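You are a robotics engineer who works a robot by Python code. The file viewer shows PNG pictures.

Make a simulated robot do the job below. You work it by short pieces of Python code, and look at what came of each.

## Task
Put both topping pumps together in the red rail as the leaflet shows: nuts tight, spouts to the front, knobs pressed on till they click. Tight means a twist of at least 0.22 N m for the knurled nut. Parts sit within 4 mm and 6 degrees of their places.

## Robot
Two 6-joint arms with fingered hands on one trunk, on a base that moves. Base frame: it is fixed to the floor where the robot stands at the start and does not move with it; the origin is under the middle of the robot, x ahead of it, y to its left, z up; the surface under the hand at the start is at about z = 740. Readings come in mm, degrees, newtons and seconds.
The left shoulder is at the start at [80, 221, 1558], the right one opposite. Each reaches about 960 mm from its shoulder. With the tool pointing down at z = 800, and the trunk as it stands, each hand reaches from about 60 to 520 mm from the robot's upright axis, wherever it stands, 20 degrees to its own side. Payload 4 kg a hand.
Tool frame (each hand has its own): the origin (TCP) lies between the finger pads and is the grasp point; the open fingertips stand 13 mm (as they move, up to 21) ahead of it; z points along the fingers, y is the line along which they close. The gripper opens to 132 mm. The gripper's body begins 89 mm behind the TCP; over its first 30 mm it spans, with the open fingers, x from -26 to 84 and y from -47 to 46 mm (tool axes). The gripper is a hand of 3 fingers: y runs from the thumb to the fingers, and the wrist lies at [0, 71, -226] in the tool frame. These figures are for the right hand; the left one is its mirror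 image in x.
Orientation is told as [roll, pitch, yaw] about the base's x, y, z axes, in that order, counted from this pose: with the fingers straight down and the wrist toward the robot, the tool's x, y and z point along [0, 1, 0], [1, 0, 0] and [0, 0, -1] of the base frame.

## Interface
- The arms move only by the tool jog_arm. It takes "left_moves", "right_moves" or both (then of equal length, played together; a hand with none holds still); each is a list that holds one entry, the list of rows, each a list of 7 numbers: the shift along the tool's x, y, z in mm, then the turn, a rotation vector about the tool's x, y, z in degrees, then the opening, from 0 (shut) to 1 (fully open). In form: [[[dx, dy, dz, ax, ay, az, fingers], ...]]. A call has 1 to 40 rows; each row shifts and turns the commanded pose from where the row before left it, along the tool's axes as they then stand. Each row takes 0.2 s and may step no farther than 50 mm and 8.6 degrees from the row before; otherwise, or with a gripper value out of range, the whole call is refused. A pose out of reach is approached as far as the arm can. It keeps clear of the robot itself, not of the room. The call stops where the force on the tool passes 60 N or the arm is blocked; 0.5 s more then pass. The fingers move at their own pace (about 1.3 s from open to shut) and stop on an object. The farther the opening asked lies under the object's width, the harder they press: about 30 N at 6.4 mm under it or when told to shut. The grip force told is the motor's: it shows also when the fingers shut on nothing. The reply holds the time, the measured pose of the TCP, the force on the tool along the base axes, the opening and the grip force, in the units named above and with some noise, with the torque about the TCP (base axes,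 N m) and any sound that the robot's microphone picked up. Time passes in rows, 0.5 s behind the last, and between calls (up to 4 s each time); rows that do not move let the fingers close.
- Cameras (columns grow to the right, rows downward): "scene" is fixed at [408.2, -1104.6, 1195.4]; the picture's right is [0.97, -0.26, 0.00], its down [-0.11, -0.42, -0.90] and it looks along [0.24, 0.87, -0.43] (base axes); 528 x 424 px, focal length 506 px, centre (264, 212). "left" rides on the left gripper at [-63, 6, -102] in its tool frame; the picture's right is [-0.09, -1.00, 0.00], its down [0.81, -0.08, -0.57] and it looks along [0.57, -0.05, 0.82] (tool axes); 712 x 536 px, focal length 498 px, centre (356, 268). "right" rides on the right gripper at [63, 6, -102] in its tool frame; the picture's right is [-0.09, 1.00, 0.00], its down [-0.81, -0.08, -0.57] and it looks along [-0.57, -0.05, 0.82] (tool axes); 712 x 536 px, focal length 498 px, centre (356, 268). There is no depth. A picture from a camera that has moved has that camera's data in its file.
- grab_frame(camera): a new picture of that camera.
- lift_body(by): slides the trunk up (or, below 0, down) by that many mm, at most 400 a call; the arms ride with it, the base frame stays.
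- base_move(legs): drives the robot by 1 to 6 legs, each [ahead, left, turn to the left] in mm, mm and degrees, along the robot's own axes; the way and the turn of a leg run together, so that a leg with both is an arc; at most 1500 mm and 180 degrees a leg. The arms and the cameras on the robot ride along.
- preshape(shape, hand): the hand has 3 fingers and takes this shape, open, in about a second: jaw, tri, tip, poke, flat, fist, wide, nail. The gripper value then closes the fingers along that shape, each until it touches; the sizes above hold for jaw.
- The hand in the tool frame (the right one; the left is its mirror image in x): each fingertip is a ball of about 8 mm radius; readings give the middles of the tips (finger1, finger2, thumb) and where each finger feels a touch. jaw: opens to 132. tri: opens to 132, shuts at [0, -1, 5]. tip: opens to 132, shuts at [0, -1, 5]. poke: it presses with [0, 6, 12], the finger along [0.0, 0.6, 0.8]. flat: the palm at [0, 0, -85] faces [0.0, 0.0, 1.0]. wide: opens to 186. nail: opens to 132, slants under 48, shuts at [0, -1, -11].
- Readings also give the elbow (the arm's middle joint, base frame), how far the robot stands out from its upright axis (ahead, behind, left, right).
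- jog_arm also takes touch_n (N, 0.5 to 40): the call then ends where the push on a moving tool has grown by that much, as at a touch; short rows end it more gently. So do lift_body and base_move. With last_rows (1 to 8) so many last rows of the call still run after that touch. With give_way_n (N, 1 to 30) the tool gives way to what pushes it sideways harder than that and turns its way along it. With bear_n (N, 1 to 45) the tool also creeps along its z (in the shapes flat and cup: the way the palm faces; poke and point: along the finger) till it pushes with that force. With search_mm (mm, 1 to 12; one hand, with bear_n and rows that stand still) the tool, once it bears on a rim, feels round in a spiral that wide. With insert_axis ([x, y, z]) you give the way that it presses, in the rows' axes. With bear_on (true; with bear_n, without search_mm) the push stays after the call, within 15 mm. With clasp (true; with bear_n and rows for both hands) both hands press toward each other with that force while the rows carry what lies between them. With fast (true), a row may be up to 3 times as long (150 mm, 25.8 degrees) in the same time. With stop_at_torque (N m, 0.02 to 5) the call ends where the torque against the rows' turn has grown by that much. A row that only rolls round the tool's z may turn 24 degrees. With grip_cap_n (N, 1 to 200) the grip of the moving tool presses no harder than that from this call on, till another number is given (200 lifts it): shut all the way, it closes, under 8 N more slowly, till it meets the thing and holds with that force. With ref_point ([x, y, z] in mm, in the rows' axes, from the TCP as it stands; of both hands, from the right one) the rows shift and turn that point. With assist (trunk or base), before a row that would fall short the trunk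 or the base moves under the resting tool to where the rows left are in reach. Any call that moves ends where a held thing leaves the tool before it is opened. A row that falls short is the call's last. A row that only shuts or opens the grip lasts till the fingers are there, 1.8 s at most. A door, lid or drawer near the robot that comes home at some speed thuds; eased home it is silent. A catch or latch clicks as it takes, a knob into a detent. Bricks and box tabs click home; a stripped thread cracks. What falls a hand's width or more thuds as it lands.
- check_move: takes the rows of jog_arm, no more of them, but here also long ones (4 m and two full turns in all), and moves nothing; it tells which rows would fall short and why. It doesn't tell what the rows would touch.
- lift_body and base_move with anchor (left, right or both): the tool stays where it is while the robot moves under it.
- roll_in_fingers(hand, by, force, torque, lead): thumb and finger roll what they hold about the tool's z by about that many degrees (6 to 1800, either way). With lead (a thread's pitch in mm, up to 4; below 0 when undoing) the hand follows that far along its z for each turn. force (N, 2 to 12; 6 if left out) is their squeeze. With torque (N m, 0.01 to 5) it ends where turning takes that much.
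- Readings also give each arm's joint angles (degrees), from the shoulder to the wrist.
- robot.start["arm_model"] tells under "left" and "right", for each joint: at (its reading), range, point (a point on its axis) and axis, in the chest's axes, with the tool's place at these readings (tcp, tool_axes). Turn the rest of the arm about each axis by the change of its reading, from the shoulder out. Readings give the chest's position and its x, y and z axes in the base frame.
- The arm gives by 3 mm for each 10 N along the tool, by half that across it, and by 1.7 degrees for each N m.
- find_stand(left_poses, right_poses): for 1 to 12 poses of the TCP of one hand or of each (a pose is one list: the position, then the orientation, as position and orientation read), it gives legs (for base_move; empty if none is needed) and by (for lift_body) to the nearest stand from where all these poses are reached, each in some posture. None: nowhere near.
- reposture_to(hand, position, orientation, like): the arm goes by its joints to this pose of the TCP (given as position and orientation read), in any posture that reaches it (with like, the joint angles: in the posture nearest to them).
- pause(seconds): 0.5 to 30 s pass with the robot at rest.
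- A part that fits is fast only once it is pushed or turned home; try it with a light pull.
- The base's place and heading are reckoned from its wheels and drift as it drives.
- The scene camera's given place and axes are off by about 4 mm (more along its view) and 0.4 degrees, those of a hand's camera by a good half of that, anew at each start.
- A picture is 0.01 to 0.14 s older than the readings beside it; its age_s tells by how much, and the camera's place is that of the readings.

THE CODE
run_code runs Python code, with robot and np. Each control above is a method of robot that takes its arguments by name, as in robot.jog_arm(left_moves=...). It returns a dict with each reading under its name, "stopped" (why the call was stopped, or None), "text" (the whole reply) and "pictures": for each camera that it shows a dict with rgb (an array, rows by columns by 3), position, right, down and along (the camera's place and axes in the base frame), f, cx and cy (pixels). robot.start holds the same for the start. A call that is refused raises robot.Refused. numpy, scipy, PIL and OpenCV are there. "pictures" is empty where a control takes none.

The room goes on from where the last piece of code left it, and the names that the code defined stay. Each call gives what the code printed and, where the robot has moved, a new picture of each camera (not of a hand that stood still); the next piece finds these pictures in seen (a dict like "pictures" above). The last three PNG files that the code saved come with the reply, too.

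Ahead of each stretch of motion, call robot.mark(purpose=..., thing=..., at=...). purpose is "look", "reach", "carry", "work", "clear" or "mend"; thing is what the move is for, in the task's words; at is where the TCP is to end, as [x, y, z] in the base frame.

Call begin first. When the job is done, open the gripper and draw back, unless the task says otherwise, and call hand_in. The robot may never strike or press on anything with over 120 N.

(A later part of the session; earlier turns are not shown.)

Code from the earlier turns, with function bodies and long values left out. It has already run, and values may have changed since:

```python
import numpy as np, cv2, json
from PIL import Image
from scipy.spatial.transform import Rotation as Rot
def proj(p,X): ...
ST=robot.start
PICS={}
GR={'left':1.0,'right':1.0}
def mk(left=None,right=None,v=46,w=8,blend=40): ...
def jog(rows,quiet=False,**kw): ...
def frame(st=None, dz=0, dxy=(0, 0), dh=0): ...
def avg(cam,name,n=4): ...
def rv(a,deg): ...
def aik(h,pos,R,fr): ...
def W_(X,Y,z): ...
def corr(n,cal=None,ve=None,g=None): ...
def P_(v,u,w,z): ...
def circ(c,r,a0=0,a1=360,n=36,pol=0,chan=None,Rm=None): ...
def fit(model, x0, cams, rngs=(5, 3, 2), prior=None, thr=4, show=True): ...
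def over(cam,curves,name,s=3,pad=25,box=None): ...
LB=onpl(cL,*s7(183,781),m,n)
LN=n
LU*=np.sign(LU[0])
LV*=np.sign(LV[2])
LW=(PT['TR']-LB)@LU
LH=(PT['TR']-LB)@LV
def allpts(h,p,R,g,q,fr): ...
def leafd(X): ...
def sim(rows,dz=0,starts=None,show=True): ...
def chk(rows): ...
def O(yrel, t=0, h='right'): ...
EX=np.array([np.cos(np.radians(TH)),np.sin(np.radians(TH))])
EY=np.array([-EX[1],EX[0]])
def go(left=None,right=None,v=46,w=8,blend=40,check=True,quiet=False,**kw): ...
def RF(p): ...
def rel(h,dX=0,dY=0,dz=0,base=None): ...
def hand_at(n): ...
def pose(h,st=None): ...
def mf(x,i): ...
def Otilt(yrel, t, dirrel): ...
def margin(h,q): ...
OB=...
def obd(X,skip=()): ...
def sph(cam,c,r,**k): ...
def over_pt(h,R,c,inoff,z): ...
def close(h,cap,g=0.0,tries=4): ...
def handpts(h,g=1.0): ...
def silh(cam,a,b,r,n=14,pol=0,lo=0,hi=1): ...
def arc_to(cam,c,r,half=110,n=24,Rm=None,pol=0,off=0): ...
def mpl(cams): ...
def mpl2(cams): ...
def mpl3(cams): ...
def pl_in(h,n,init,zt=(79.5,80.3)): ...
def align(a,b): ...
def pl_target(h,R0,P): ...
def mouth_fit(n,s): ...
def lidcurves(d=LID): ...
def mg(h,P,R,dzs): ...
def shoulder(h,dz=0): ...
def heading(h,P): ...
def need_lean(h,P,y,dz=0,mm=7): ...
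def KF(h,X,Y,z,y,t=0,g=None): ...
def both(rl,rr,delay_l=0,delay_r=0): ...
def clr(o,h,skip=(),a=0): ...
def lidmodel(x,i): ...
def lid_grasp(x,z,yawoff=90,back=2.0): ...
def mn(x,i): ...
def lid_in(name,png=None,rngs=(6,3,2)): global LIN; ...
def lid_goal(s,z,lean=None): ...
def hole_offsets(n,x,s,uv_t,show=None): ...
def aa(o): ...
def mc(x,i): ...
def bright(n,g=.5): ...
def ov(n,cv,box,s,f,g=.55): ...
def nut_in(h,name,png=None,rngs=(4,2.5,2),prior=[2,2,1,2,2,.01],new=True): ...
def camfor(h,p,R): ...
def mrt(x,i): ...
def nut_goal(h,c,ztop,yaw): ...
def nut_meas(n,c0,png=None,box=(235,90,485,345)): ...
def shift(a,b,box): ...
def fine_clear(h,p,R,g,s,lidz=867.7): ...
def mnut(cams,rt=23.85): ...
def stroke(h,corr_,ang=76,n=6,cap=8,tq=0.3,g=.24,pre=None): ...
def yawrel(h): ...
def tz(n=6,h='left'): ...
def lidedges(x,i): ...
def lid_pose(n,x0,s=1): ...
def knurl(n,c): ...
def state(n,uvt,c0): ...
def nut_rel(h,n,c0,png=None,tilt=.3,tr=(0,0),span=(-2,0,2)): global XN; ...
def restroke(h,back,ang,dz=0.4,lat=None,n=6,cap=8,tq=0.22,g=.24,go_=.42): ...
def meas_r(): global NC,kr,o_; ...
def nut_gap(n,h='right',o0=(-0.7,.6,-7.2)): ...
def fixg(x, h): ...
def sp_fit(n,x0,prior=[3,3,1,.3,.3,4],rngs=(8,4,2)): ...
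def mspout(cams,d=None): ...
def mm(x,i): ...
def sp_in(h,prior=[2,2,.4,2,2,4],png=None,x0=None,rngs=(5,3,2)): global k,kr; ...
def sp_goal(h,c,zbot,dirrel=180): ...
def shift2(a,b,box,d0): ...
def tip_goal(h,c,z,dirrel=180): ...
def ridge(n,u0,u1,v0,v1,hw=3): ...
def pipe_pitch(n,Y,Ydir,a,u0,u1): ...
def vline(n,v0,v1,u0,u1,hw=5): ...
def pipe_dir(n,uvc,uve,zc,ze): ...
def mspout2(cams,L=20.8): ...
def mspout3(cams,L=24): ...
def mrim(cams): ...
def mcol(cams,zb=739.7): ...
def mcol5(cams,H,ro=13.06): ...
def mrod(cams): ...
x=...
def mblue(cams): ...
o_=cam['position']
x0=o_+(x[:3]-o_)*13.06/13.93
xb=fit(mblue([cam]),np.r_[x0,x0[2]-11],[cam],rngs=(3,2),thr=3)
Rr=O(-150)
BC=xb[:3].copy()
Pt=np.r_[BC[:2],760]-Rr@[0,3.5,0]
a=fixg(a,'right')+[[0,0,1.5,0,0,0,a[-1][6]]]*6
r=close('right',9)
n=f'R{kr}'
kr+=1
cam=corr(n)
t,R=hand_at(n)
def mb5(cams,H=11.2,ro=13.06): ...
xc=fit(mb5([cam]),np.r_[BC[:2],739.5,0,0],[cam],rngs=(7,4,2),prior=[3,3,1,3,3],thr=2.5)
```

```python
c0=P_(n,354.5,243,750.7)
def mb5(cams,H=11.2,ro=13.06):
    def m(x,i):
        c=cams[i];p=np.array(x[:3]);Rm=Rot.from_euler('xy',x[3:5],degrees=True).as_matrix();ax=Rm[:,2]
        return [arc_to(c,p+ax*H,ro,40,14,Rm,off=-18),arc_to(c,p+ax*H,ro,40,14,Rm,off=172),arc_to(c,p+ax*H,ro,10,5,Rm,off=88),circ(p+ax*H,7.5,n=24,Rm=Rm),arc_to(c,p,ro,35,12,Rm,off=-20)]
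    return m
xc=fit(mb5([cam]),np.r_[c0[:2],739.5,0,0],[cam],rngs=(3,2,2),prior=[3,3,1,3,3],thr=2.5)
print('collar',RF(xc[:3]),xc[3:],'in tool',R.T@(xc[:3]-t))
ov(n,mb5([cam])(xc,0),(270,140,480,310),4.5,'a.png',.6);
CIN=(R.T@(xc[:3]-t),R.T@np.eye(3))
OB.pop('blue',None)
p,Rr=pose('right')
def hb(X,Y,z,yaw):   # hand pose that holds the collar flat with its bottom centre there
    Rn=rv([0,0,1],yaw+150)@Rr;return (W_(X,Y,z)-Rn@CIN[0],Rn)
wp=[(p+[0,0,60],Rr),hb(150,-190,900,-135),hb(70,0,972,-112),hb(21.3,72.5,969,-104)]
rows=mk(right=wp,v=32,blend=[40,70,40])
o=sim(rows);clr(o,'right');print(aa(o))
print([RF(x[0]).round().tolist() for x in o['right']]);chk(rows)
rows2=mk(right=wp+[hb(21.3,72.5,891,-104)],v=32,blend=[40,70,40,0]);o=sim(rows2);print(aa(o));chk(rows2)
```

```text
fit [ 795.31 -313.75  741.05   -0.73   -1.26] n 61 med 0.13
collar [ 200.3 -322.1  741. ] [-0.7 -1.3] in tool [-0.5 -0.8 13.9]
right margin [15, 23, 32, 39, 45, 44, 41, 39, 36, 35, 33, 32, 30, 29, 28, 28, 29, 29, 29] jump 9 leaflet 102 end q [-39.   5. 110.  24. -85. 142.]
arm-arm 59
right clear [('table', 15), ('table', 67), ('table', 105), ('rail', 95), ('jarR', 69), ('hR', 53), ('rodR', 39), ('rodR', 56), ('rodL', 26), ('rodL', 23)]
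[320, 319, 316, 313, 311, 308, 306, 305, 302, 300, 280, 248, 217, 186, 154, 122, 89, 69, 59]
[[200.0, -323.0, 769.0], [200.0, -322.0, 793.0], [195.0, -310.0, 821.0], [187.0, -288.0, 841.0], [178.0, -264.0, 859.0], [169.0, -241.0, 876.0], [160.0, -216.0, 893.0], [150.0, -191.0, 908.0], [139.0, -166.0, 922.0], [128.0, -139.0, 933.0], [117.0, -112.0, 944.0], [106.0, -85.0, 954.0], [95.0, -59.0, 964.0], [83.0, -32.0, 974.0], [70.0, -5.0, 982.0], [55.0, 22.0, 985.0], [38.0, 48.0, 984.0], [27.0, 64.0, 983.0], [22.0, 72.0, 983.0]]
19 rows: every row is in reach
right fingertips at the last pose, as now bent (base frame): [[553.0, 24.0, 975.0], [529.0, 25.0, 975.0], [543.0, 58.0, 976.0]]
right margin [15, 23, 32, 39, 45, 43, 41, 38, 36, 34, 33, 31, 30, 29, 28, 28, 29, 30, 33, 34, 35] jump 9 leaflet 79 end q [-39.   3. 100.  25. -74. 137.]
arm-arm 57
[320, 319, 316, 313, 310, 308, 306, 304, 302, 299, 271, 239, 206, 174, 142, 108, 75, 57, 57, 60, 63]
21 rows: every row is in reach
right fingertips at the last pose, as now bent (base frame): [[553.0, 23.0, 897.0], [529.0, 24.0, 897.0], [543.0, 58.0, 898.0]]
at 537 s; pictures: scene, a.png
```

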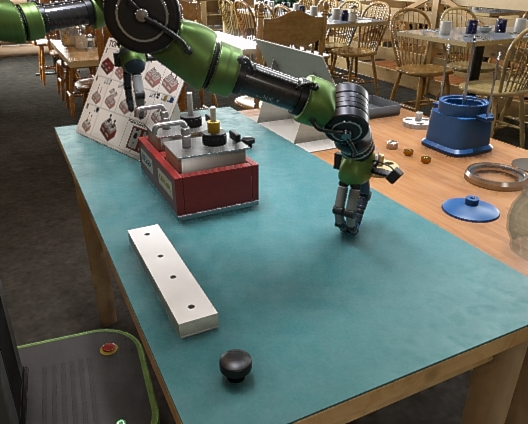

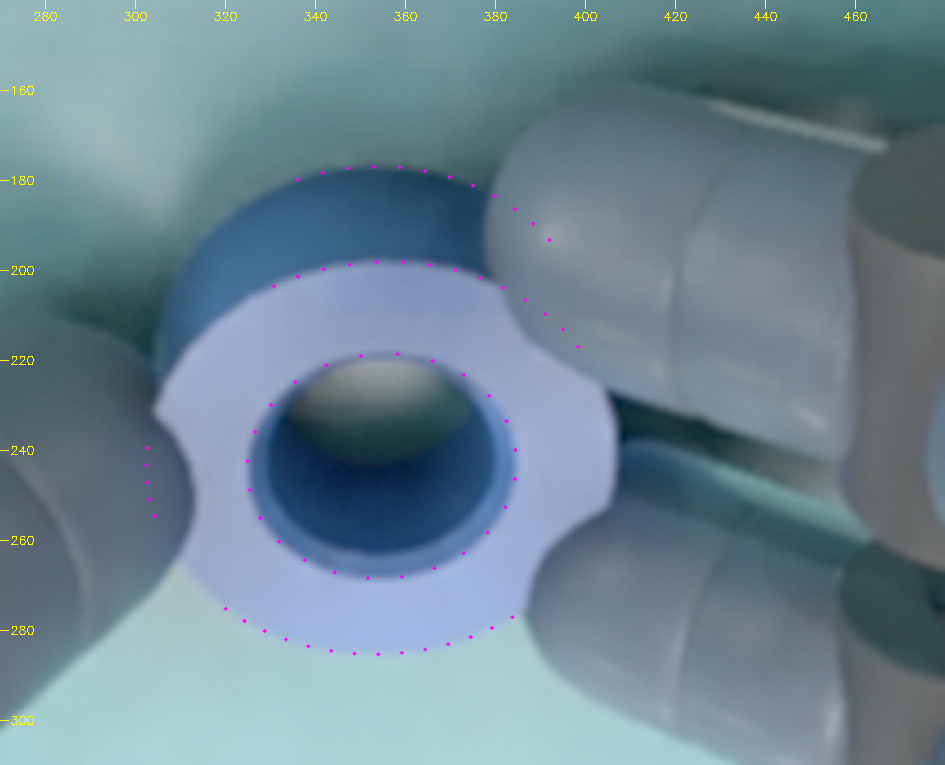

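```python
robot.mark(purpose='carry',thing='blue collar',at=[float(v) for v in W_(21.3,72.5,905)])
n0=n
r=go(right=[(p+[0,0,18],Rr)],v=8)
n=f'R{kr}';kr+=1;avg('right',n,3)
print(shift(n0,n,(320,195,385,290)),r['right_fingertips'])
ov(n,[],(270,140,480,310),4.5,'a.png',.6);
```

```text
t 538.3 stopped: None
  right [ 793.5 -314.   770.5] rail [ 198.4 -322.   770.5] [  -0.    -2.  -138.5] F [0.2, -0.6, 0.8] T [-0.04, 0.01, 0.03] w 19.9 gf 8.8 q [12, 21, 53, 36, -51, 116]
  > right_touch: [[8.4, 9.4, 5.6], [-8.2, 8.0, 5.0], [0.1, -12.9, 3.9]]
(array([1.3, 7.9]), 0.778) [[11.7, 14.0, 5.3], [-11.9, 15.2, 5.0], [0.0, -20.3, 3.1]]
at 538 s; pictures: scene, right, a.png
```

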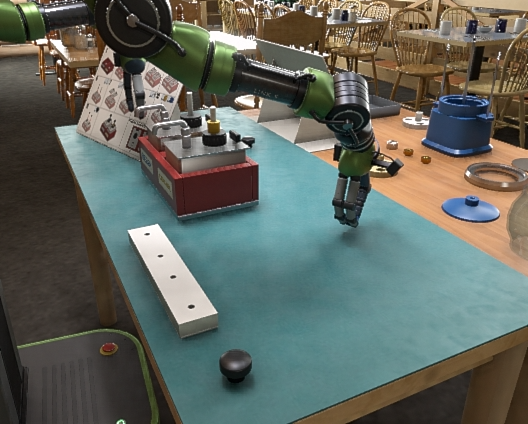

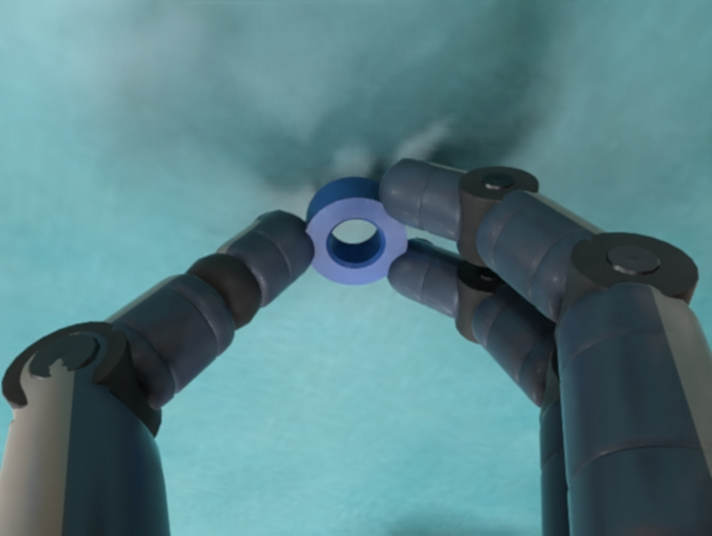

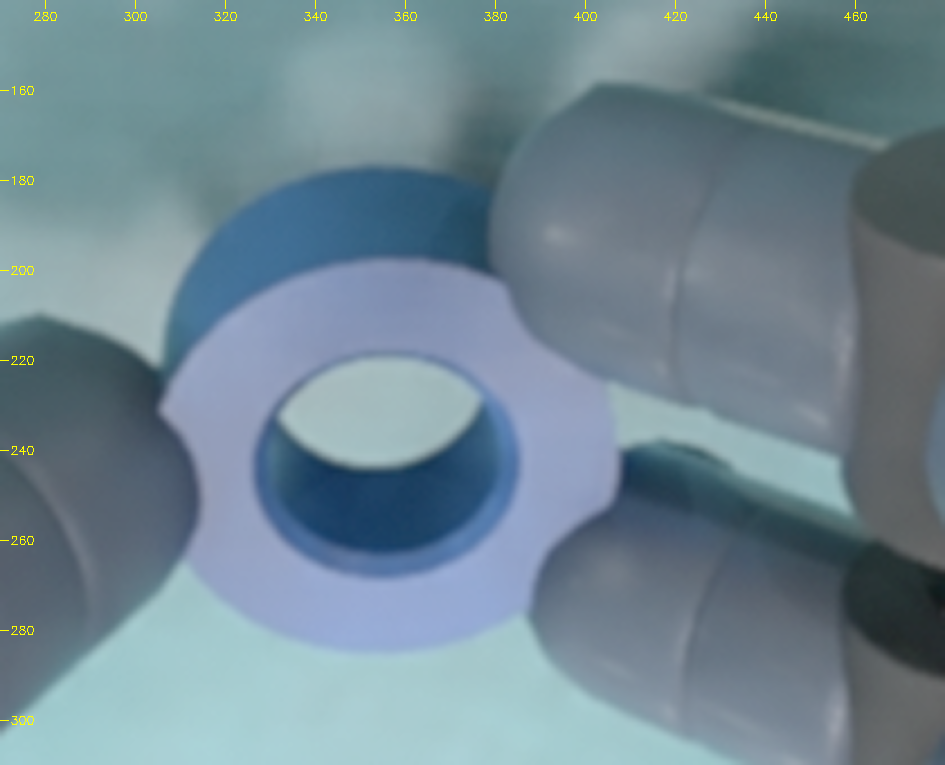

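```python
p2,_=pose('right')
wp=[(p2+[0,0,40],Rr),hb(150,-190,900,-135),hb(70,0,974,-112),hb(21.3,72.5,972,-104)]
r=go(right=wp,v=32,blend=[40,70,40])
n=f'R{kr}';kr+=1;avg('right',n,4);cam=corr(n);t,R=hand_at(n)
xc=fit(mb5([cam]),np.r_[t+R@CIN[0],0,0],[cam],rngs=(4,2,2),prior=[3,3,.5,3,3],thr=2.5)
print('collar',RF(xc[:3]),xc[3:],'in tool',R.T@(xc[:3]-t))
rt=W_(21.3,72.5,944.7)
ov(n,mb5([cam])(xc,0)+[circ(rt-[0,0,1.2],5.9),circ(np.r_[rt[:2],891.4],24)]+silh(cam,rt-[0,0,2],rt-[0,0,52],5.9),(260,20,460,300),4,'a.png',.8);
```

```text
t 542.4 stopped: None
  right [544.4  39.  984.9] rail [ 24.1  73.3 984.9] [  0.3  -2.5 -92.8] F [0.4, 0.1, -0.5] T [0.02, -0.01, 0.02] w 18.4 gf 5.7 q [-40, 6, 110, 23, -86, 142]
  > right_touch: [[9.4, 9.8, 5.6], [-7.6, 10.0, 5.0], [0.2, -11.9, 4.1]]
fit [544.9   38.15 970.71  -1.6   -2.68] n 57 med 0.36
collar [ 24.4  72.4 970.7] [-1.6 -2.7] in tool [ 0.4  0.2 14.2]
at 542 s; pictures: scene, right, a.png
```

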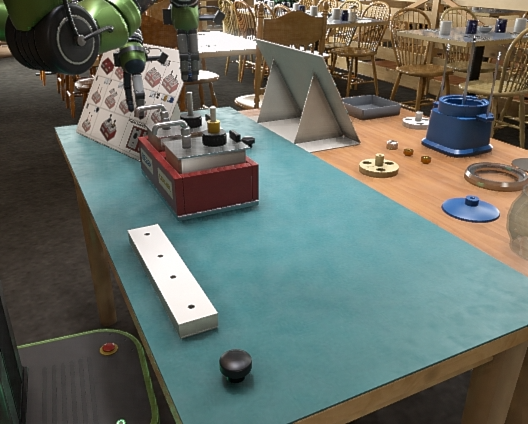

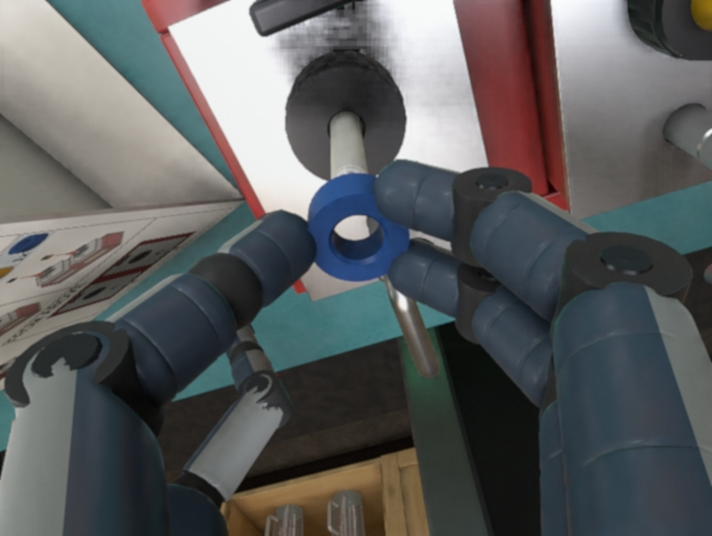

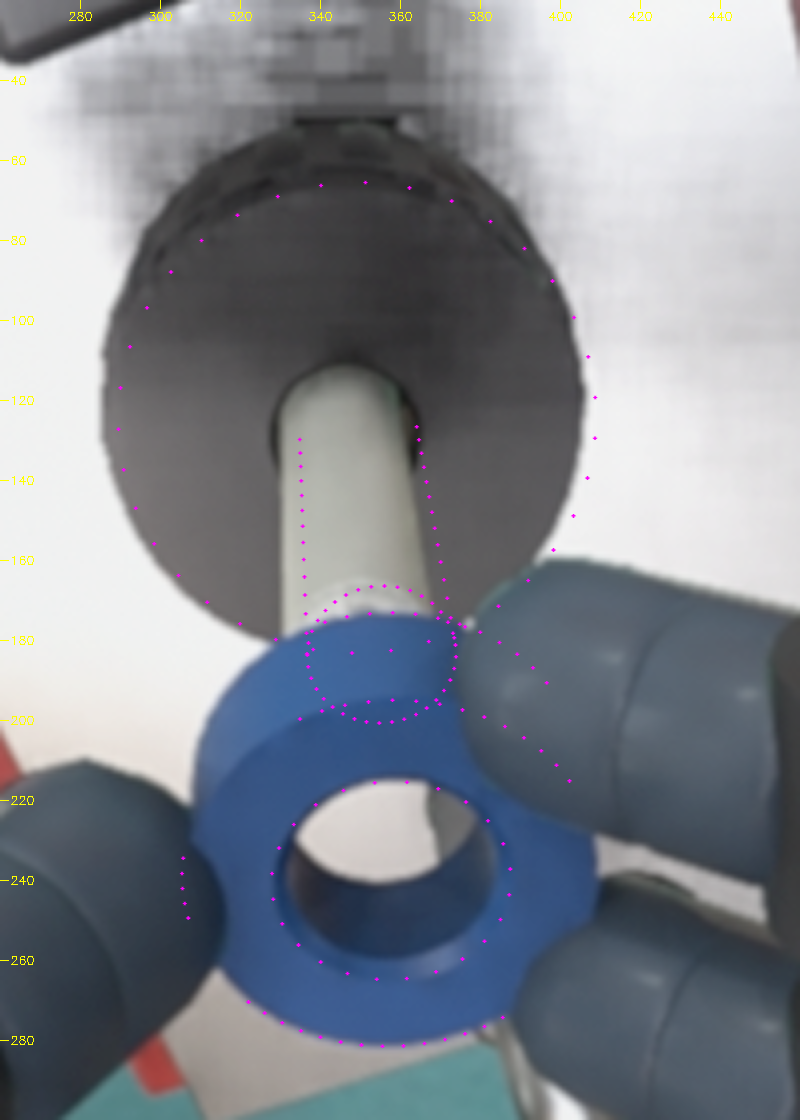

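```python
def mrod2(cams):
    def m(x,i):
        c=cams[i];p=np.r_[x[:2],891.4];q=np.r_[x[2:4],944.7];ax=(q-p)/np.linalg.norm(q-p)
        return [arc_to(c,p,x[4],28,10,off=112),arc_to(c,p,x[4],28,10,off=-112),arc_to(c,p,5.9,70,10)]+silh(c,p+ax*8,p+ax*42,5.9,n=12)+[arc_to(c,q-ax*1.3,5.9,45,10,pol=-1)]
    return m
x0=W_(22,74.2,0)[:2]
xr=fit(mrod2([cam]),np.r_[x0,x0,24],[cam],rngs=(4,2,2),prior=[3,3,1.5,1.5,.5],thr=2.)
print('nut',RF(np.r_[xr[:2],0]),'rod top',RF(np.r_[xr[2:4],0]))
def mb6(cams,H=11.2,ro=13.06):
    def m(x,i):
        c=cams[i];p=np.array(x[:3]);Rm=Rot.from_euler('xy',x[3:5],degrees=True).as_matrix();ax=Rm[:,2]
        return [arc_to(c,p+ax*H,ro,35,14,Rm,off=-22),arc_to(c,p+ax*H,ro,36,14,Rm,off=178),arc_to(c,p+ax*H,ro,10,5,Rm,off=-88),arc_to(c,p+ax*H,7.5,110,18,Rm,off=180),arc_to(c,p,ro,35,12,Rm,off=20),arc_to(c,p+ax*1.1,6.4,50,12,Rm,off=180),arc_to(c,p+ax*(H-1.1),6.4,50,12,Rm)]
    return m
xc=fit(mb6([cam]),xc,[cam],rngs=(2,2),prior=[3,3,.5,3,3],thr=2.5)
print('collar',RF(xc[:3]),xc[3:],'in tool',R.T@(xc[:3]-t))
ov(n,mb6([cam])(xc,0)+mrod2([cam])(xr,0),(280,90,430,290),5.5,'a.png',.8);
```

```text
fit [542.85  39.01 541.39  39.58  24.25] n 65 med 0.28
nut [22.5 73.6  0. ] rod top [21.2 74.5  0. ]
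fit [544.31  38.47 969.9    0.33  -1.08] n 80 med 0.28
collar [ 23.9  72.8 969.9] [ 0.3 -1.1] in tool [-0.2 -0.1 15. ]
at 542 s; pictures: a.png
```

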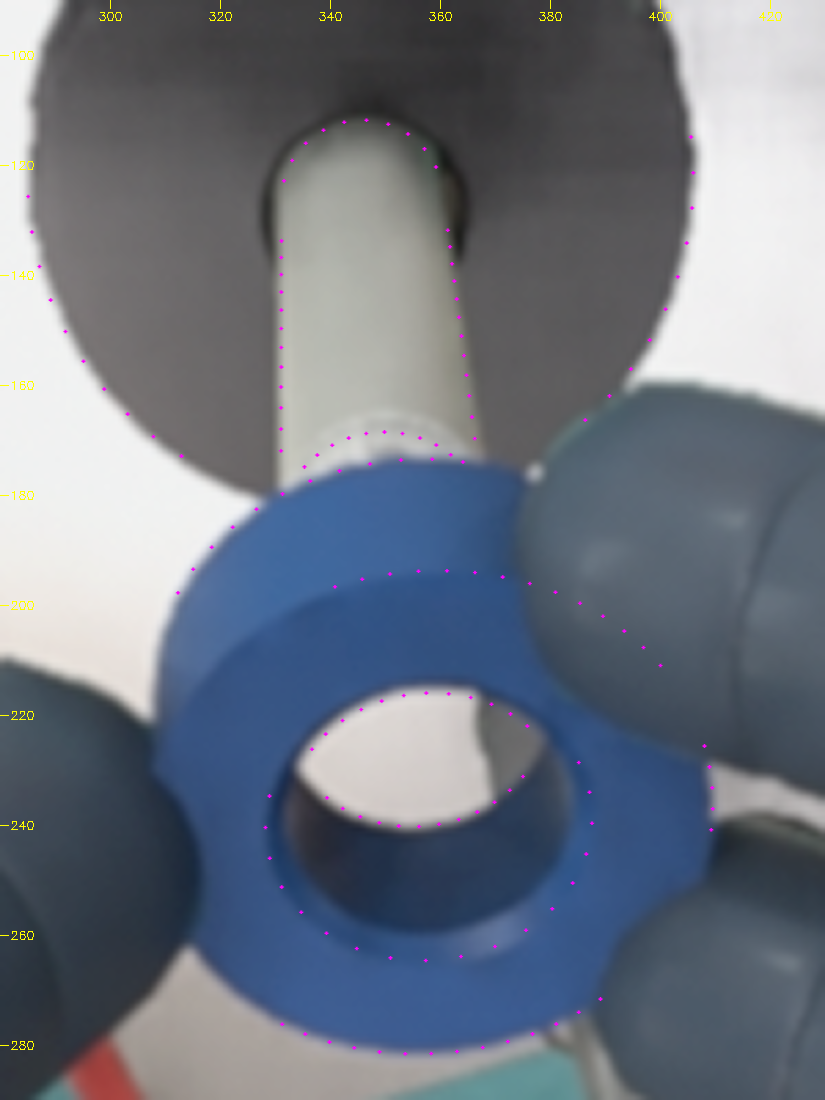

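```python
p,Rr=pose('right');cin=R.T@(xc[:3]-t)
cw=p+Rr@cin;Rn=Rot.from_euler('xy',[0,1.2],degrees=True).as_matrix()@Rr
c1=cw-1.7*np.r_[EX,0]+1.5*np.r_[EY,0]
r=go(right=[(np.r_[c1[:2],947]-Rn@cin,Rn)],v=8)
n=f'R{kr}';kr+=1;avg('right',n,4);cam=corr(n);t,R=hand_at(n)
xc=fit(mb6([cam]),np.r_[t+R@cin,0,0],[cam],rngs=(3,2,2),prior=[3,3,.3,3,3],thr=2.5)
print('collar',RF(xc[:3]),xc[3:],'in tool',R.T@(xc[:3]-t))
def mrod3(cams):
    def m(x,i):
        c=cams[i];p=np.r_[x[:2],891.4]
        return [arc_to(c,p,x[2],20,10,off=80),arc_to(c,p,x[2],20,10,off=-100),arc_to(c,p,5.9,70,10)]+silh(c,p+[0,0,4],p+[0,0,14],5.9,n=6)
    return m
xr=fit(mrod3([cam]),np.r_[W_(22,74,0)[:2],24],[cam],rngs=(5,3,2),prior=[3,3,.3],thr=2.);print(RF(np.r_[xr[:2],0]))
ov(n,mb6([cam])(xc,0)+mrod3([cam])(xr,0)+[circ(np.r_[xc[:2],944.7],4.6)],(280,90,430,290),5.5,'a.png',.8);
```

```text
t 543.6 stopped: None
  right [542.6  40.5 961.8] rail [ 22.6  75.1 961.8] [ -1.1  -2.3 -92.6] F [-0.3, -0.2, 0.1] T [0.01, 0.0, 0.02] w 18.5 gf 6.8 q [-39, 5, 107, 25, -83, 141]
  > right_touch: [[9.2, 10.1, 5.1], [-8.1, 10.2, 4.8], [0.9, -11.9, 4.2]]
fit [542.36  40.04 946.99   0.93   0.03] n 79 med 0.29
collar [ 22.3  74.7 947. ] [0.9 0. ] in tool [-0.  -0.2 14.8]
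fit [543.05  38.97  24.12] n 39 med 0.39
[22.7 73.6  0. ]
at 544 s; pictures: scene, right, a.png
```

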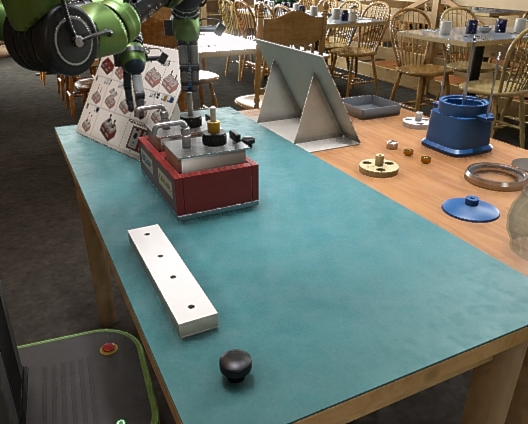

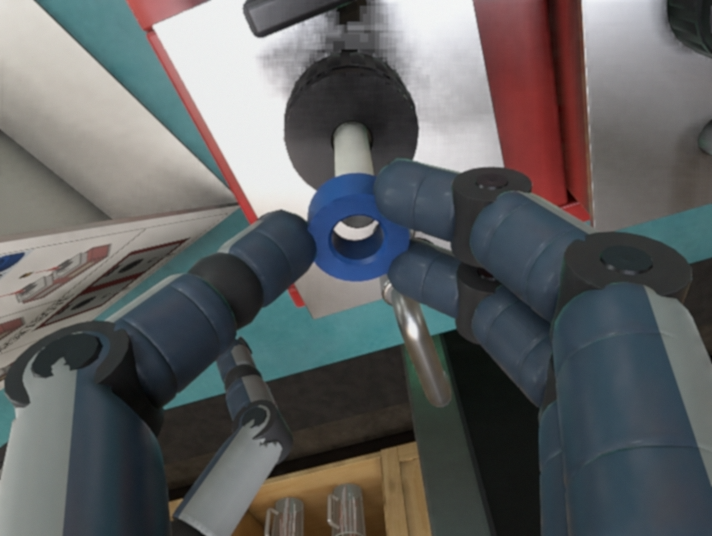

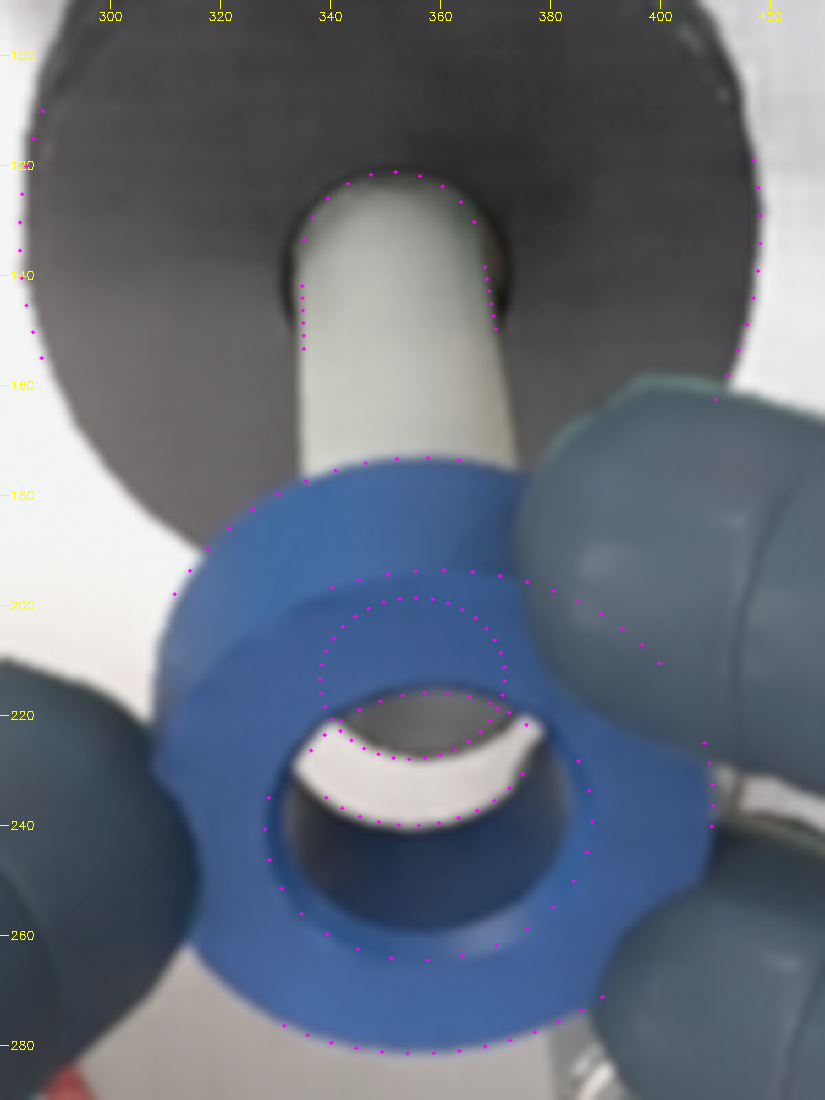

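```python
r=go(right=[(rel('right',0,-0.3,-8),None),(rel('right',0,-0.6,-60),None)],v=5,blend=2,touch_n=2.5)
p,Rr=pose('right');print('collar bottom',RF(p+Rr@cin))
```

```text
t 547.0 stopped: stopped in row 14 (right hand): the force on the tool changed by as much as was asked; the commanded pose now lies on the row's line, as far along as the tool got
  right [542.9  40.3 906.7] rail [ 22.9  74.8 906.7] [ -1.   -2.2 -92.6] F [-0.2, -0.4, 0.2] T [0.03, 0.02, 0.01] w 18.0 gf 7.3 q [-39, 3, 100, 25, -75, 137]
  > right_touch: [[8.8, 10.0, 4.8], [-8.1, 8.5, 5.3], [-0.3, -12.7, 4.4]]
collar bottom [ 22.3  74.5 891.7]
at 547 s; pictures: scene, right
```

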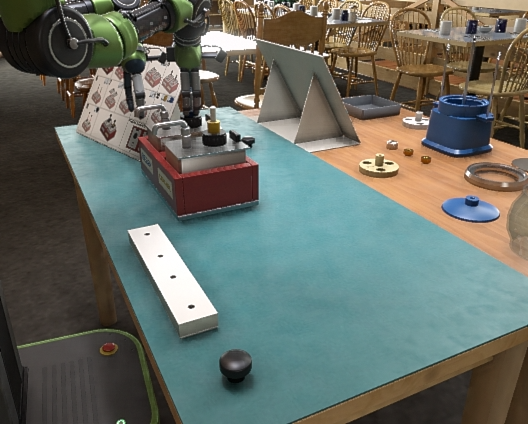

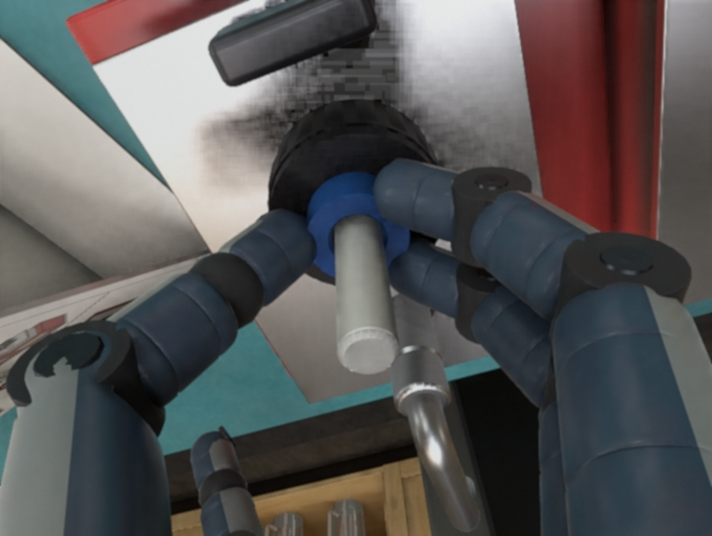

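```python
OB['nutL']=(-4,47,47,98,903);OB['nutR']=(-4,47,-98,-47,914)
KLw=W_(230,217,760);KRw=W_(-153,-575,760)
cands=[]
for nm in PICS:
    try: c=corr(nm)
    except Exception as e: continue
    H,Wd=c['rgb'].shape[:2]
    for tag,P in (('leaf',LB+LU*LW*.5+LV*LH*.3),('KL',KLw),('KR',KRw)):
        d=(P-c['position'])@c['along']
        if d>50:
            u,v=proj(c,P)
            if 10<u<Wd-10 and 10<v<H-10: cands.append((tag,nm,round(d),int(u),int(v),round(float(-np.dot(LN,(P-c['position'])/np.linalg.norm(P-c['position']))),2)))
for tag in ('leaf','KL','KR'):
    print(tag,[c_[1:] for c_ in cands if c_[0]==tag and not c_[1].startswith('S')][:60])
print(LB,LU,LV,LN,LW,LH)
```

```text
leaf [('L1', 365, 509, 241, 0.88), ('L2', 355, 623, 368, 0.67), ('R22', 412, 80, 363, 0.22), ('R26', 474, 55, 473, 0.27), ('R28', 446, 41, 525, 0.23), ('R40', 376, 79, 452, 0.19), ('R41', 340, 57, 511, 0.14), ('R42', 340, 57, 511, 0.14), ('R52', 537, 200, 481, 0.26), ('R53', 507, 193, 517, 0.23), ('R77', 575, 173, 403, 0.03), ('R78', 574, 171, 403, 0.04), ('R79', 574, 171, 403, 0.04), ('R80', 574, 171, 403, 0.04), ('R81', 574, 170, 403, 0.04), ('R82', 574, 170, 403, 0.04)]
KL [('L1', 519, 260, 18, 0.97), ('L2', 479, 340, 70, 0.98), ('L4', 366, 357, 321, 0.25), ('L5', 279, 371, 390, 0.19), ('R47', 406, 74, 431, 0.37), ('L24', 252, 172, 94, 0.12), ('R48', 345, 25, 518, 0.32), ('L25', 192, 114, 150, -0.01), ('R49', 345, 28, 520, 0.32), ('L26', 190, 102, 146, -0.02), ('R50', 418, 79, 395, 0.41), ('L27', 264, 187, 51, 0.2), ('R51', 418, 79, 395, 0.41), ('R57', 323, 576, 312, 0.59), ('R58', 240, 654, 444, 0.55)]
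KR [('R0', 254, 457, 53, 0.51), ('L8', 872, 579, 415, -0.44), ('L9', 830, 589, 457, -0.48), ('L10', 853, 583, 433, -0.46), ('L11', 852, 585, 433, -0.46), ('R21', 389, 576, 455, -0.44), ('L12', 823, 592, 464, -0.49), ('L13', 823, 591, 464, -0.49), ('L14', 822, 591, 464, -0.49), ('L15', 869, 580, 415, -0.44), ('L16', 870, 580, 416, -0.44), ('L17', 868, 582, 416, -0.44), ('L18', 870, 581, 415, -0.44), ('L19', 870, 581, 415, -0.44), ('L20', 871, 580, 416, -0.44), ('L21', 871, 580, 416, -0.44), ('L22', 869, 581, 417, -0.44), ('L23', 869, 581, 417, -0.44)]
[244.6 488.8 741.9] [ 0.5 -0.9  0. ] [0.4 0.2 0.9] [-0.8 -0.4  0.5] 414.8377978719992 300.4138129974477
at 547 s; pictures: none, as the robot has not moved
```

```python
def rect(nm,s=3.2):
    c=corr(nm);U,V=np.meshgrid(np.arange(0,LW,1/s),np.arange(LH,0,-1/s))
    uv=proj(c,LB+U[...,None]*LU+V[...,None]*LV).astype(np.float32)
    return cv2.remap(c['rgb'],uv[...,0],uv[...,1],cv2.INTER_CUBIC)
Image.fromarray(rect('L1')).save('a.png')
ims=[]
for nm,P in (('R0',KRw),('L4',KLw),('L5',KLw),('L24',KLw),('L25',KLw),('R57',KLw),('R58',KLw),('S23',KRw)):
    c=corr(nm);u,v=proj(c,P);d=(P-c['position'])@c['along'];hw=int(35*c['f']/d)
    im=cv2.getRectSubPix(bright(nm,.6),(2*hw,2*hw),(float(u),float(v)));ims.append(cv2.resize(im,(330,330),interpolation=cv2.INTER_CUBIC))
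Image.fromarray(np.vstack([np.hstack(ims[:4]),np.hstack(ims[4:])])).save('b.png')
```

```text
at 547 s; pictures: a.png, b.png
```

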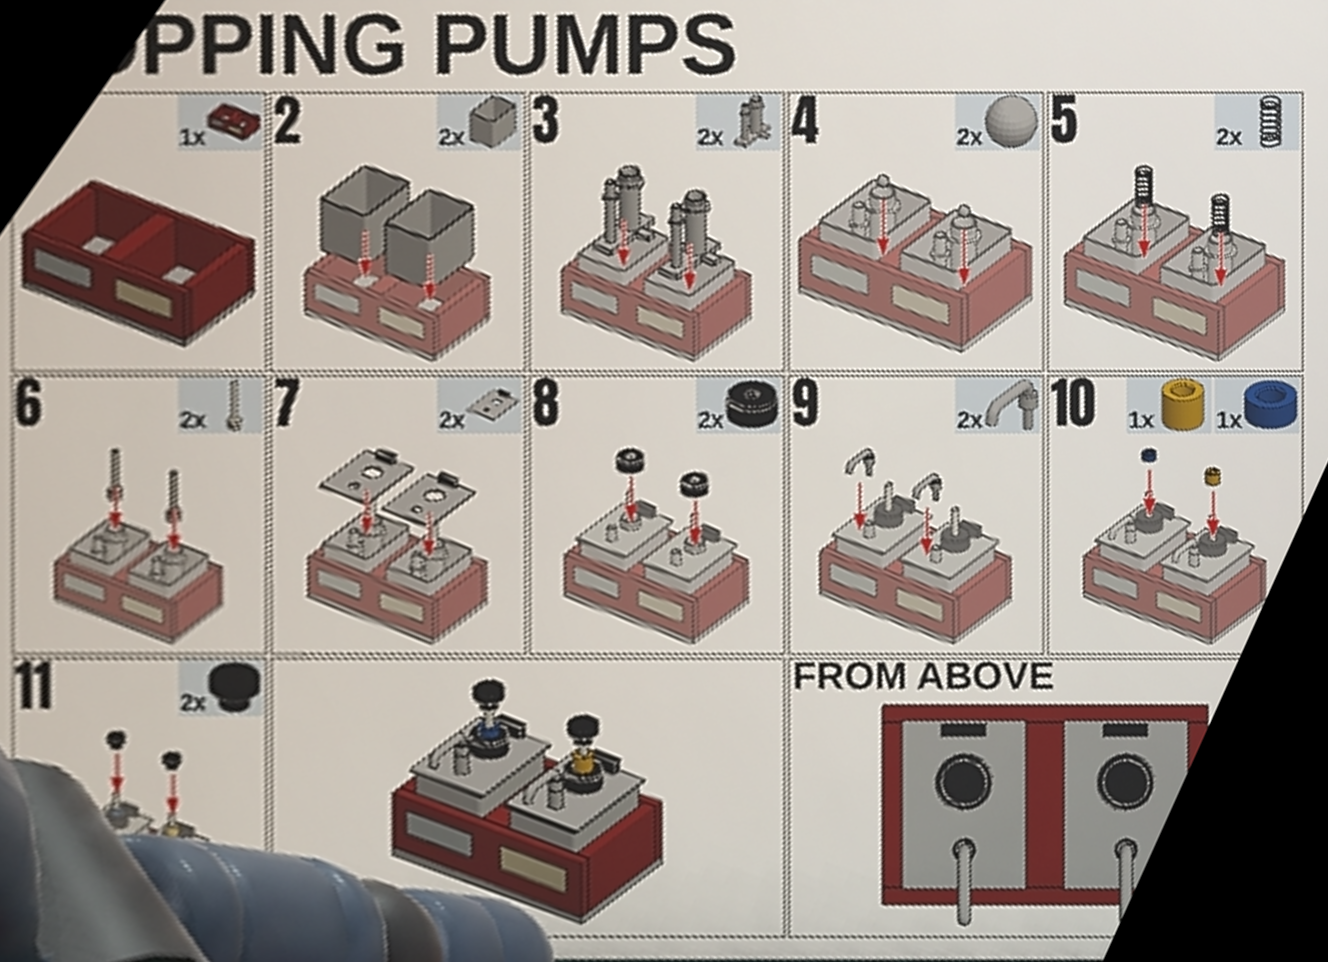

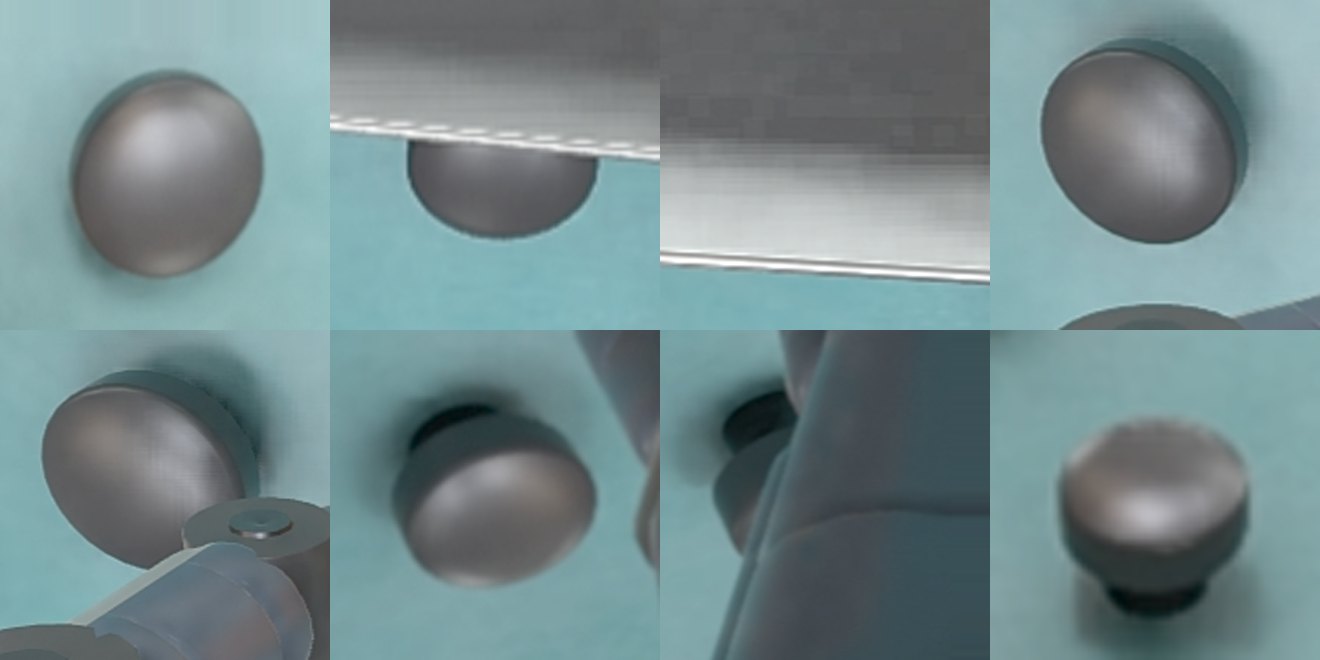

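```python
def mknob(cams,zt=739.6):
    # x: X,Y, head radius, z of head's lower rim, z of head's upper rim, stem radius
    def m(x,i):
        c=cams[i];p=lambda z:np.r_[x[:2],z]
        v=c['position']-p(760);el=np.degrees(np.arctan2(v[2],np.linalg.norm(v[:2])))
        out=[arc_to(c,p(x[3]),x[2],80,20),arc_to(c,p(x[4]),x[2],60,16),arc_to(c,p(x[4]),x[2],14,5,off=100),arc_to(c,p(x[4]),x[2],14,5,off=-100)]
        if el>50: out.append(arc_to(c,p(x[4]),x[2],60,16,off=180))
        else: out.append(arc_to(c,p(zt),x[5],55,12))
        return out
    return m
cs=[corr(v) for v in ('L24','R57')]
xk=fit(mknob(cs),np.r_[KLw[:2],20,755,767,10],cs,rngs=(8,5,3,2),prior=[5,5,1,3,3,2],thr=2);print(RF(np.r_[xk[:2],0]))
cs2=[corr(v) for v in ('R0','S23')]
xk2=fit(mknob(cs2),np.r_[KRw[:2],xk[2:]],cs2,rngs=(5,3,2),prior=[5,5,.3,.5,.5,.5],thr=2);print(RF(np.r_[xk2[:2],0]))
ims=[cv2.resize(over(dict(c,rgb=np.clip((c['rgb']/255.)**.6*255,0,255).astype(np.uint8)),mknob([c])(xx,0),None,s,10),(420,420)) for c,xx,s in ((cs[0],xk,4),(cs[1],xk,5),(cs2[0],xk2,4),(cs2[1],xk2,8))]
Image.fromarray(np.hstack(ims)).save('a.png')
```

```text
fit [718.95 224.36  19.22 752.43 765.52  12.34] n 119 med 0.38
[231.8 220.5   0. ]
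fit [ 499.03 -633.97   19.4   753.95  766.81   12.08] n 107 med 0.2
[-153.4 -577.4    0. ]
at 547 s; pictures: a.png
```

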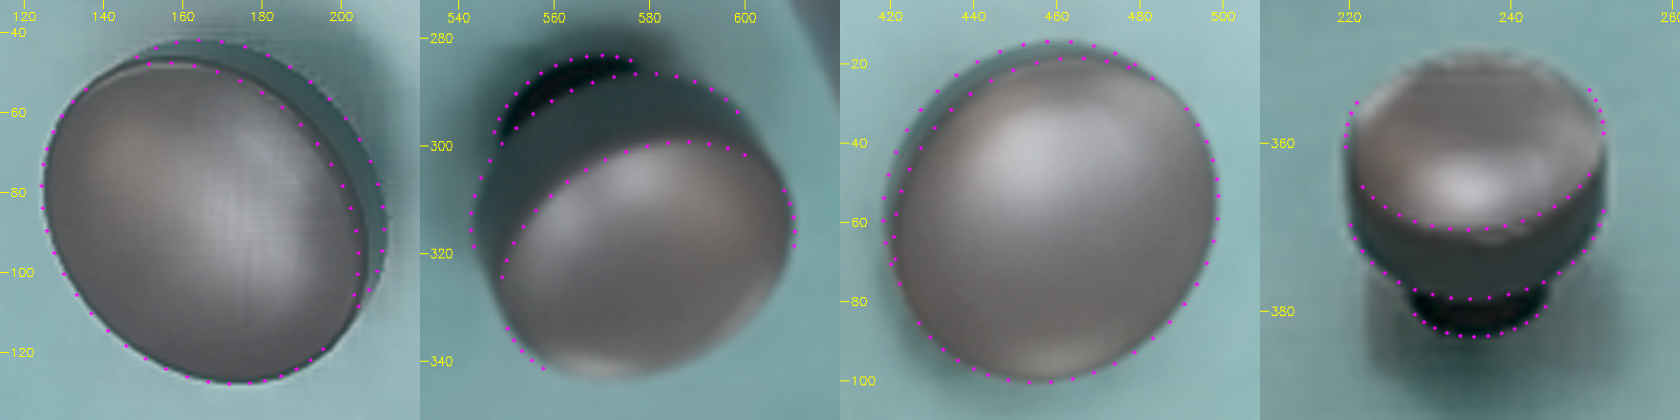

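```python
KLw=np.r_[xk[:2],760];KRw=np.r_[xk2[:2],760]
for yw in (-70,-80,-90,-100,-110,-120,-130):
    P=np.r_[KLw[:2],766];q=aik('left',P,O(yw),frame());B=allpts('left',P,O(yw),.45,q,frame())
    P2=np.r_[KRw[:2],766]
    print(yw,'L',int(margin('left',q)),round(leafd(B)),obd(B,('knobL','table')),'R',mg('right',P2,O(yw),[0]), 'left@rodL',mg('left',W_(22,74,990),O(yw),[0,40,85]),mg('left',W_(22,74,935),O(yw),[0,85]),'right@rodR',mg('right',W_(22,-73,990),O(yw),[0,85]))
for yw in (-140,-150,-160,-170,-180): print(yw,'left@rodL',mg('left',W_(22,74,990),O(yw),[0,40,85]),mg('left',W_(22,74,935),O(yw),[0,85]))
for P in [(-30,150,960),(40,120,985),(120,110,940),(170,110,880),(200,130,850),(220,170,830),(230,200,820)]:
    Pw=W_(*P);print(P,'hd',round(heading('left',Pw)),[int(need_lean('left',Pw,y,0)) for y in (80,50,20,-10,-40,-70,-100,-130)])
```

```text
-70 L -99 115 ('stand2', 44) R [3] left@rodL [-28, -22, -16] [-20, -8] right@rodR [0, 9]
-80 L -8 40 ('stand2', 53) R [3] left@rodL [-23, -18, -12] [-16, -4] right@rodR [5, 16]
-90 L 0 29 ('stand2', 65) R [4] left@rodL [-17, -13, -7] [-11, 0] right@rodR [11, 22]
-100 L 6 22 ('stand2', 78) R [6] left@rodL [-12, -7, -1] [-5, 5] right@rodR [17, 28]
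-110 L 11 15 ('stand2', 85) R [9] left@rodL [-6, -1, 3] [0, 10] right@rodR [22, 35]
-120 L 15 5 ('stand2', 82) R [12] left@rodL [0, 4, 10] [6, 16] right@rodR [23, 35]
-130 L 19 -3 ('stand2', 73) R [16] left@rodL [5, 10, 16] [12, 23] right@rodR [22, 28]
-140 left@rodL [11, 16, 22] [18, 29]
-150 left@rodL [17, 23, 29] [25, 36]
-160 left@rodL [20, 25, 32] [27, 41]
-170 left@rodL [19, 24, 31] [26, 40]
-180 left@rodL [18, 23, 28] [25, 32]
(-30, 150, 960) hd -18 [3, 25, 35, 37, 37, 31, 16, 0]
(40, 120, 985) hd -19 [5, 28, 40, 44, 43, 36, 19, 0]
(120, 110, 940) hd -17 [0, 21, 35, 39, 38, 28, 8, 0]
(170, 110, 880) hd -15 [0, 8, 25, 30, 28, 15, 0, 0]
(200, 130, 850) hd -12 [0, 0, 18, 24, 20, 2, 0, 0]
(220, 170, 830) hd -7 [0, 0, 13, 17, 10, 0, 0, 0]
(230, 200, 820) hd -4 [0, 2, 6, 11, 4, 0, 0, 0]
at 547 s; pictures: none, as the robot has not moved
```

```python
p,Rr=pose('right')
RKL=Otilt(-100,3,80);RKR=O(-118)
GR['right']=0.31
rr=mk(right=[(p+[0,0,72],Rr,0.31),(W_(-40,-190,965),O(-104),0.4),(W_(-140,-530,870),RKR,0.46),(np.r_[KRw[:2],808]-RKR@[0,3,0],RKR,0.46)],v=44,blend=[22,80,40])
GR['right']=0
rr['right']=[[0,0,0,0,0,0,.31]]*2+rr['right']
wl=[KF('left',-38,165,975,82,6,.4),KF('left',75,130,975,62,22,.4),KF('left',160,120,900,20,30,.46),KF('left',200,135,858,-20,27,.46),KF('left',222,172,835,-62,11,.46),(np.r_[KLw[:2],812]-RKL@[0,3,0],RKL,.46)]
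rl=mk(left=wl,v=40,w=8,blend=40)
rows=both(rl,rr,6,0)
for h in rows: rows[h]=fixg(rows[h],h)
print(len(rl['left']),len(rr['right']))
o=sim(rows);print(aa(o));clr(o,'left');clr(o,'right',skip=('nutL','bodyL'))
print([round(leafd(x[3])) for x in o['left']])
print([RF(x[0]).round().tolist() for x in o['left']])
chk(rows)
```

```text
29 22
left margin [11, 11, 11, 11, 11, 11, 10, 9, 8, 7, 8, 9, 8, 7, 6, 6, 7, 8, 7, 6, 6, 7, 8, 8, 8, 9, 10, 12, 14, 17, 21, 23, 21, 21, 20] jump 8 leaflet 30 end q [ -5.  23.  56. -44. -82. -82.]
right margin [35, 35, 33, 31, 28, 26, 24, 21, 18, 14, 10, 6, 3, 0, -1, -3, -4, -4, -3, 0, 3, 4, 4, 4, 4, 4, 4, 4, 4, 4, 4, 4, 4, 4, 4] jump 10 leaflet 71 end q [  67.   12.   71.   30. -110.   50.]
arm-arm 51
[60, 60, 55, 51, 78, 113, 133, 146, 160, 187, 221, 261, 285, 284, 289, 300, 313, 319, 327, 334, 339, 341, 340, 340, 340, 339, 339, 339, 338, 339, 339, 340, 340, 341, 341]
left clear [('jarL', 37), ('jarL', 37), ('jarL', 37), ('jarL', 40), ('spL', 51), ('rodL', 30), ('rodL', 25), ('rodL', 17), ('hL', 23), ('jarL', 23), ('jarL', 29), ('rail', 43), ('rail', 65), ('knobL', 52), ('knobL', 46), ('knobL', 39), ('knobL', 33), ('knobL', 25)]
right clear [('rodL', 3), ('rodL', 3), ('rodL', 17), ('rodR', 15), ('rodR', 24), ('rodR', 76), ('jarR', 132), ('block', 138), ('block', 114), ('block', 91), ('block', 62), ('table', 54), ('table', 54), ('table', 54), ('table', 54), ('table', 54), ('table', 54), ('table', 54)]
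[47, 47, 47, 47, 47, 47, 52, 61, 66, 53, 41, 33, 30, 38, 46, 54, 50, 44, 43, 45, 47, 49, 51, 55, 60, 61, 62, 64, 62, 58, 54, 49, 44, 41, 39]
[[-68.0, 202.0, 887.0], [-68.0, 202.0, 887.0], [-68.0, 202.0, 887.0], [-68.0, 202.0, 887.0], [-68.0, 202.0, 887.0], [-68.0, 202.0, 887.0], [-62.0, 196.0, 903.0], [-53.0, 184.0, 930.0], [-37.0, 169.0, 962.0], [-9.0, 156.0, 974.0], [25.0, 146.0, 975.0], [59.0, 136.0, 973.0], [82.0, 130.0, 964.0], [99.0, 127.0, 954.0], [115.0, 125.0, 940.0], [130.0, 124.0, 926.0], [145.0, 122.0, 913.0], [158.0, 123.0, 901.0], [167.0, 124.0, 892.0], [176.0, 126.0, 883.0], [184.0, 129.0, 875.0], [191.0, 133.0, 868.0], [197.0, 137.0, 861.0], [202.0, 142.0, 856.0], [207.0, 148.0, 851.0], [211.0, 154.0, 846.0], [215.0, 160.0, 842.0], [218.0, 167.0, 838.0], [221.0, 175.0, 834.0], [224.0, 184.0, 830.0], [226.0, 194.0, 825.0], [228.0, 204.0, 821.0], [230.0, 214.0, 816.0], [232.0, 220.0, 814.0], [232.0, 223.0, 812.0]]
35 rows: right hand would fall short: row 15, 16, 17, 18 (row 15: joint 5 at its end (1 is at the shoulder); short by 12.0 mm and 0.0 degrees; another posture of the arm reaches the last pose; with assist the robot looks for a place from which the rows are in reach)
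left fingertips at the last pose, as now bent (base frame): [[708.0, 196.0, 806.0], [731.0, 197.0, 806.0], [718.0, 263.0, 810.0]]
right fingertips at the last pose, as now bent (base frame): [[509.0, -649.0, 804.0], [486.0, -643.0, 804.0], [506.0, -615.0, 805.0]]
at 547 s; pictures: scene
```

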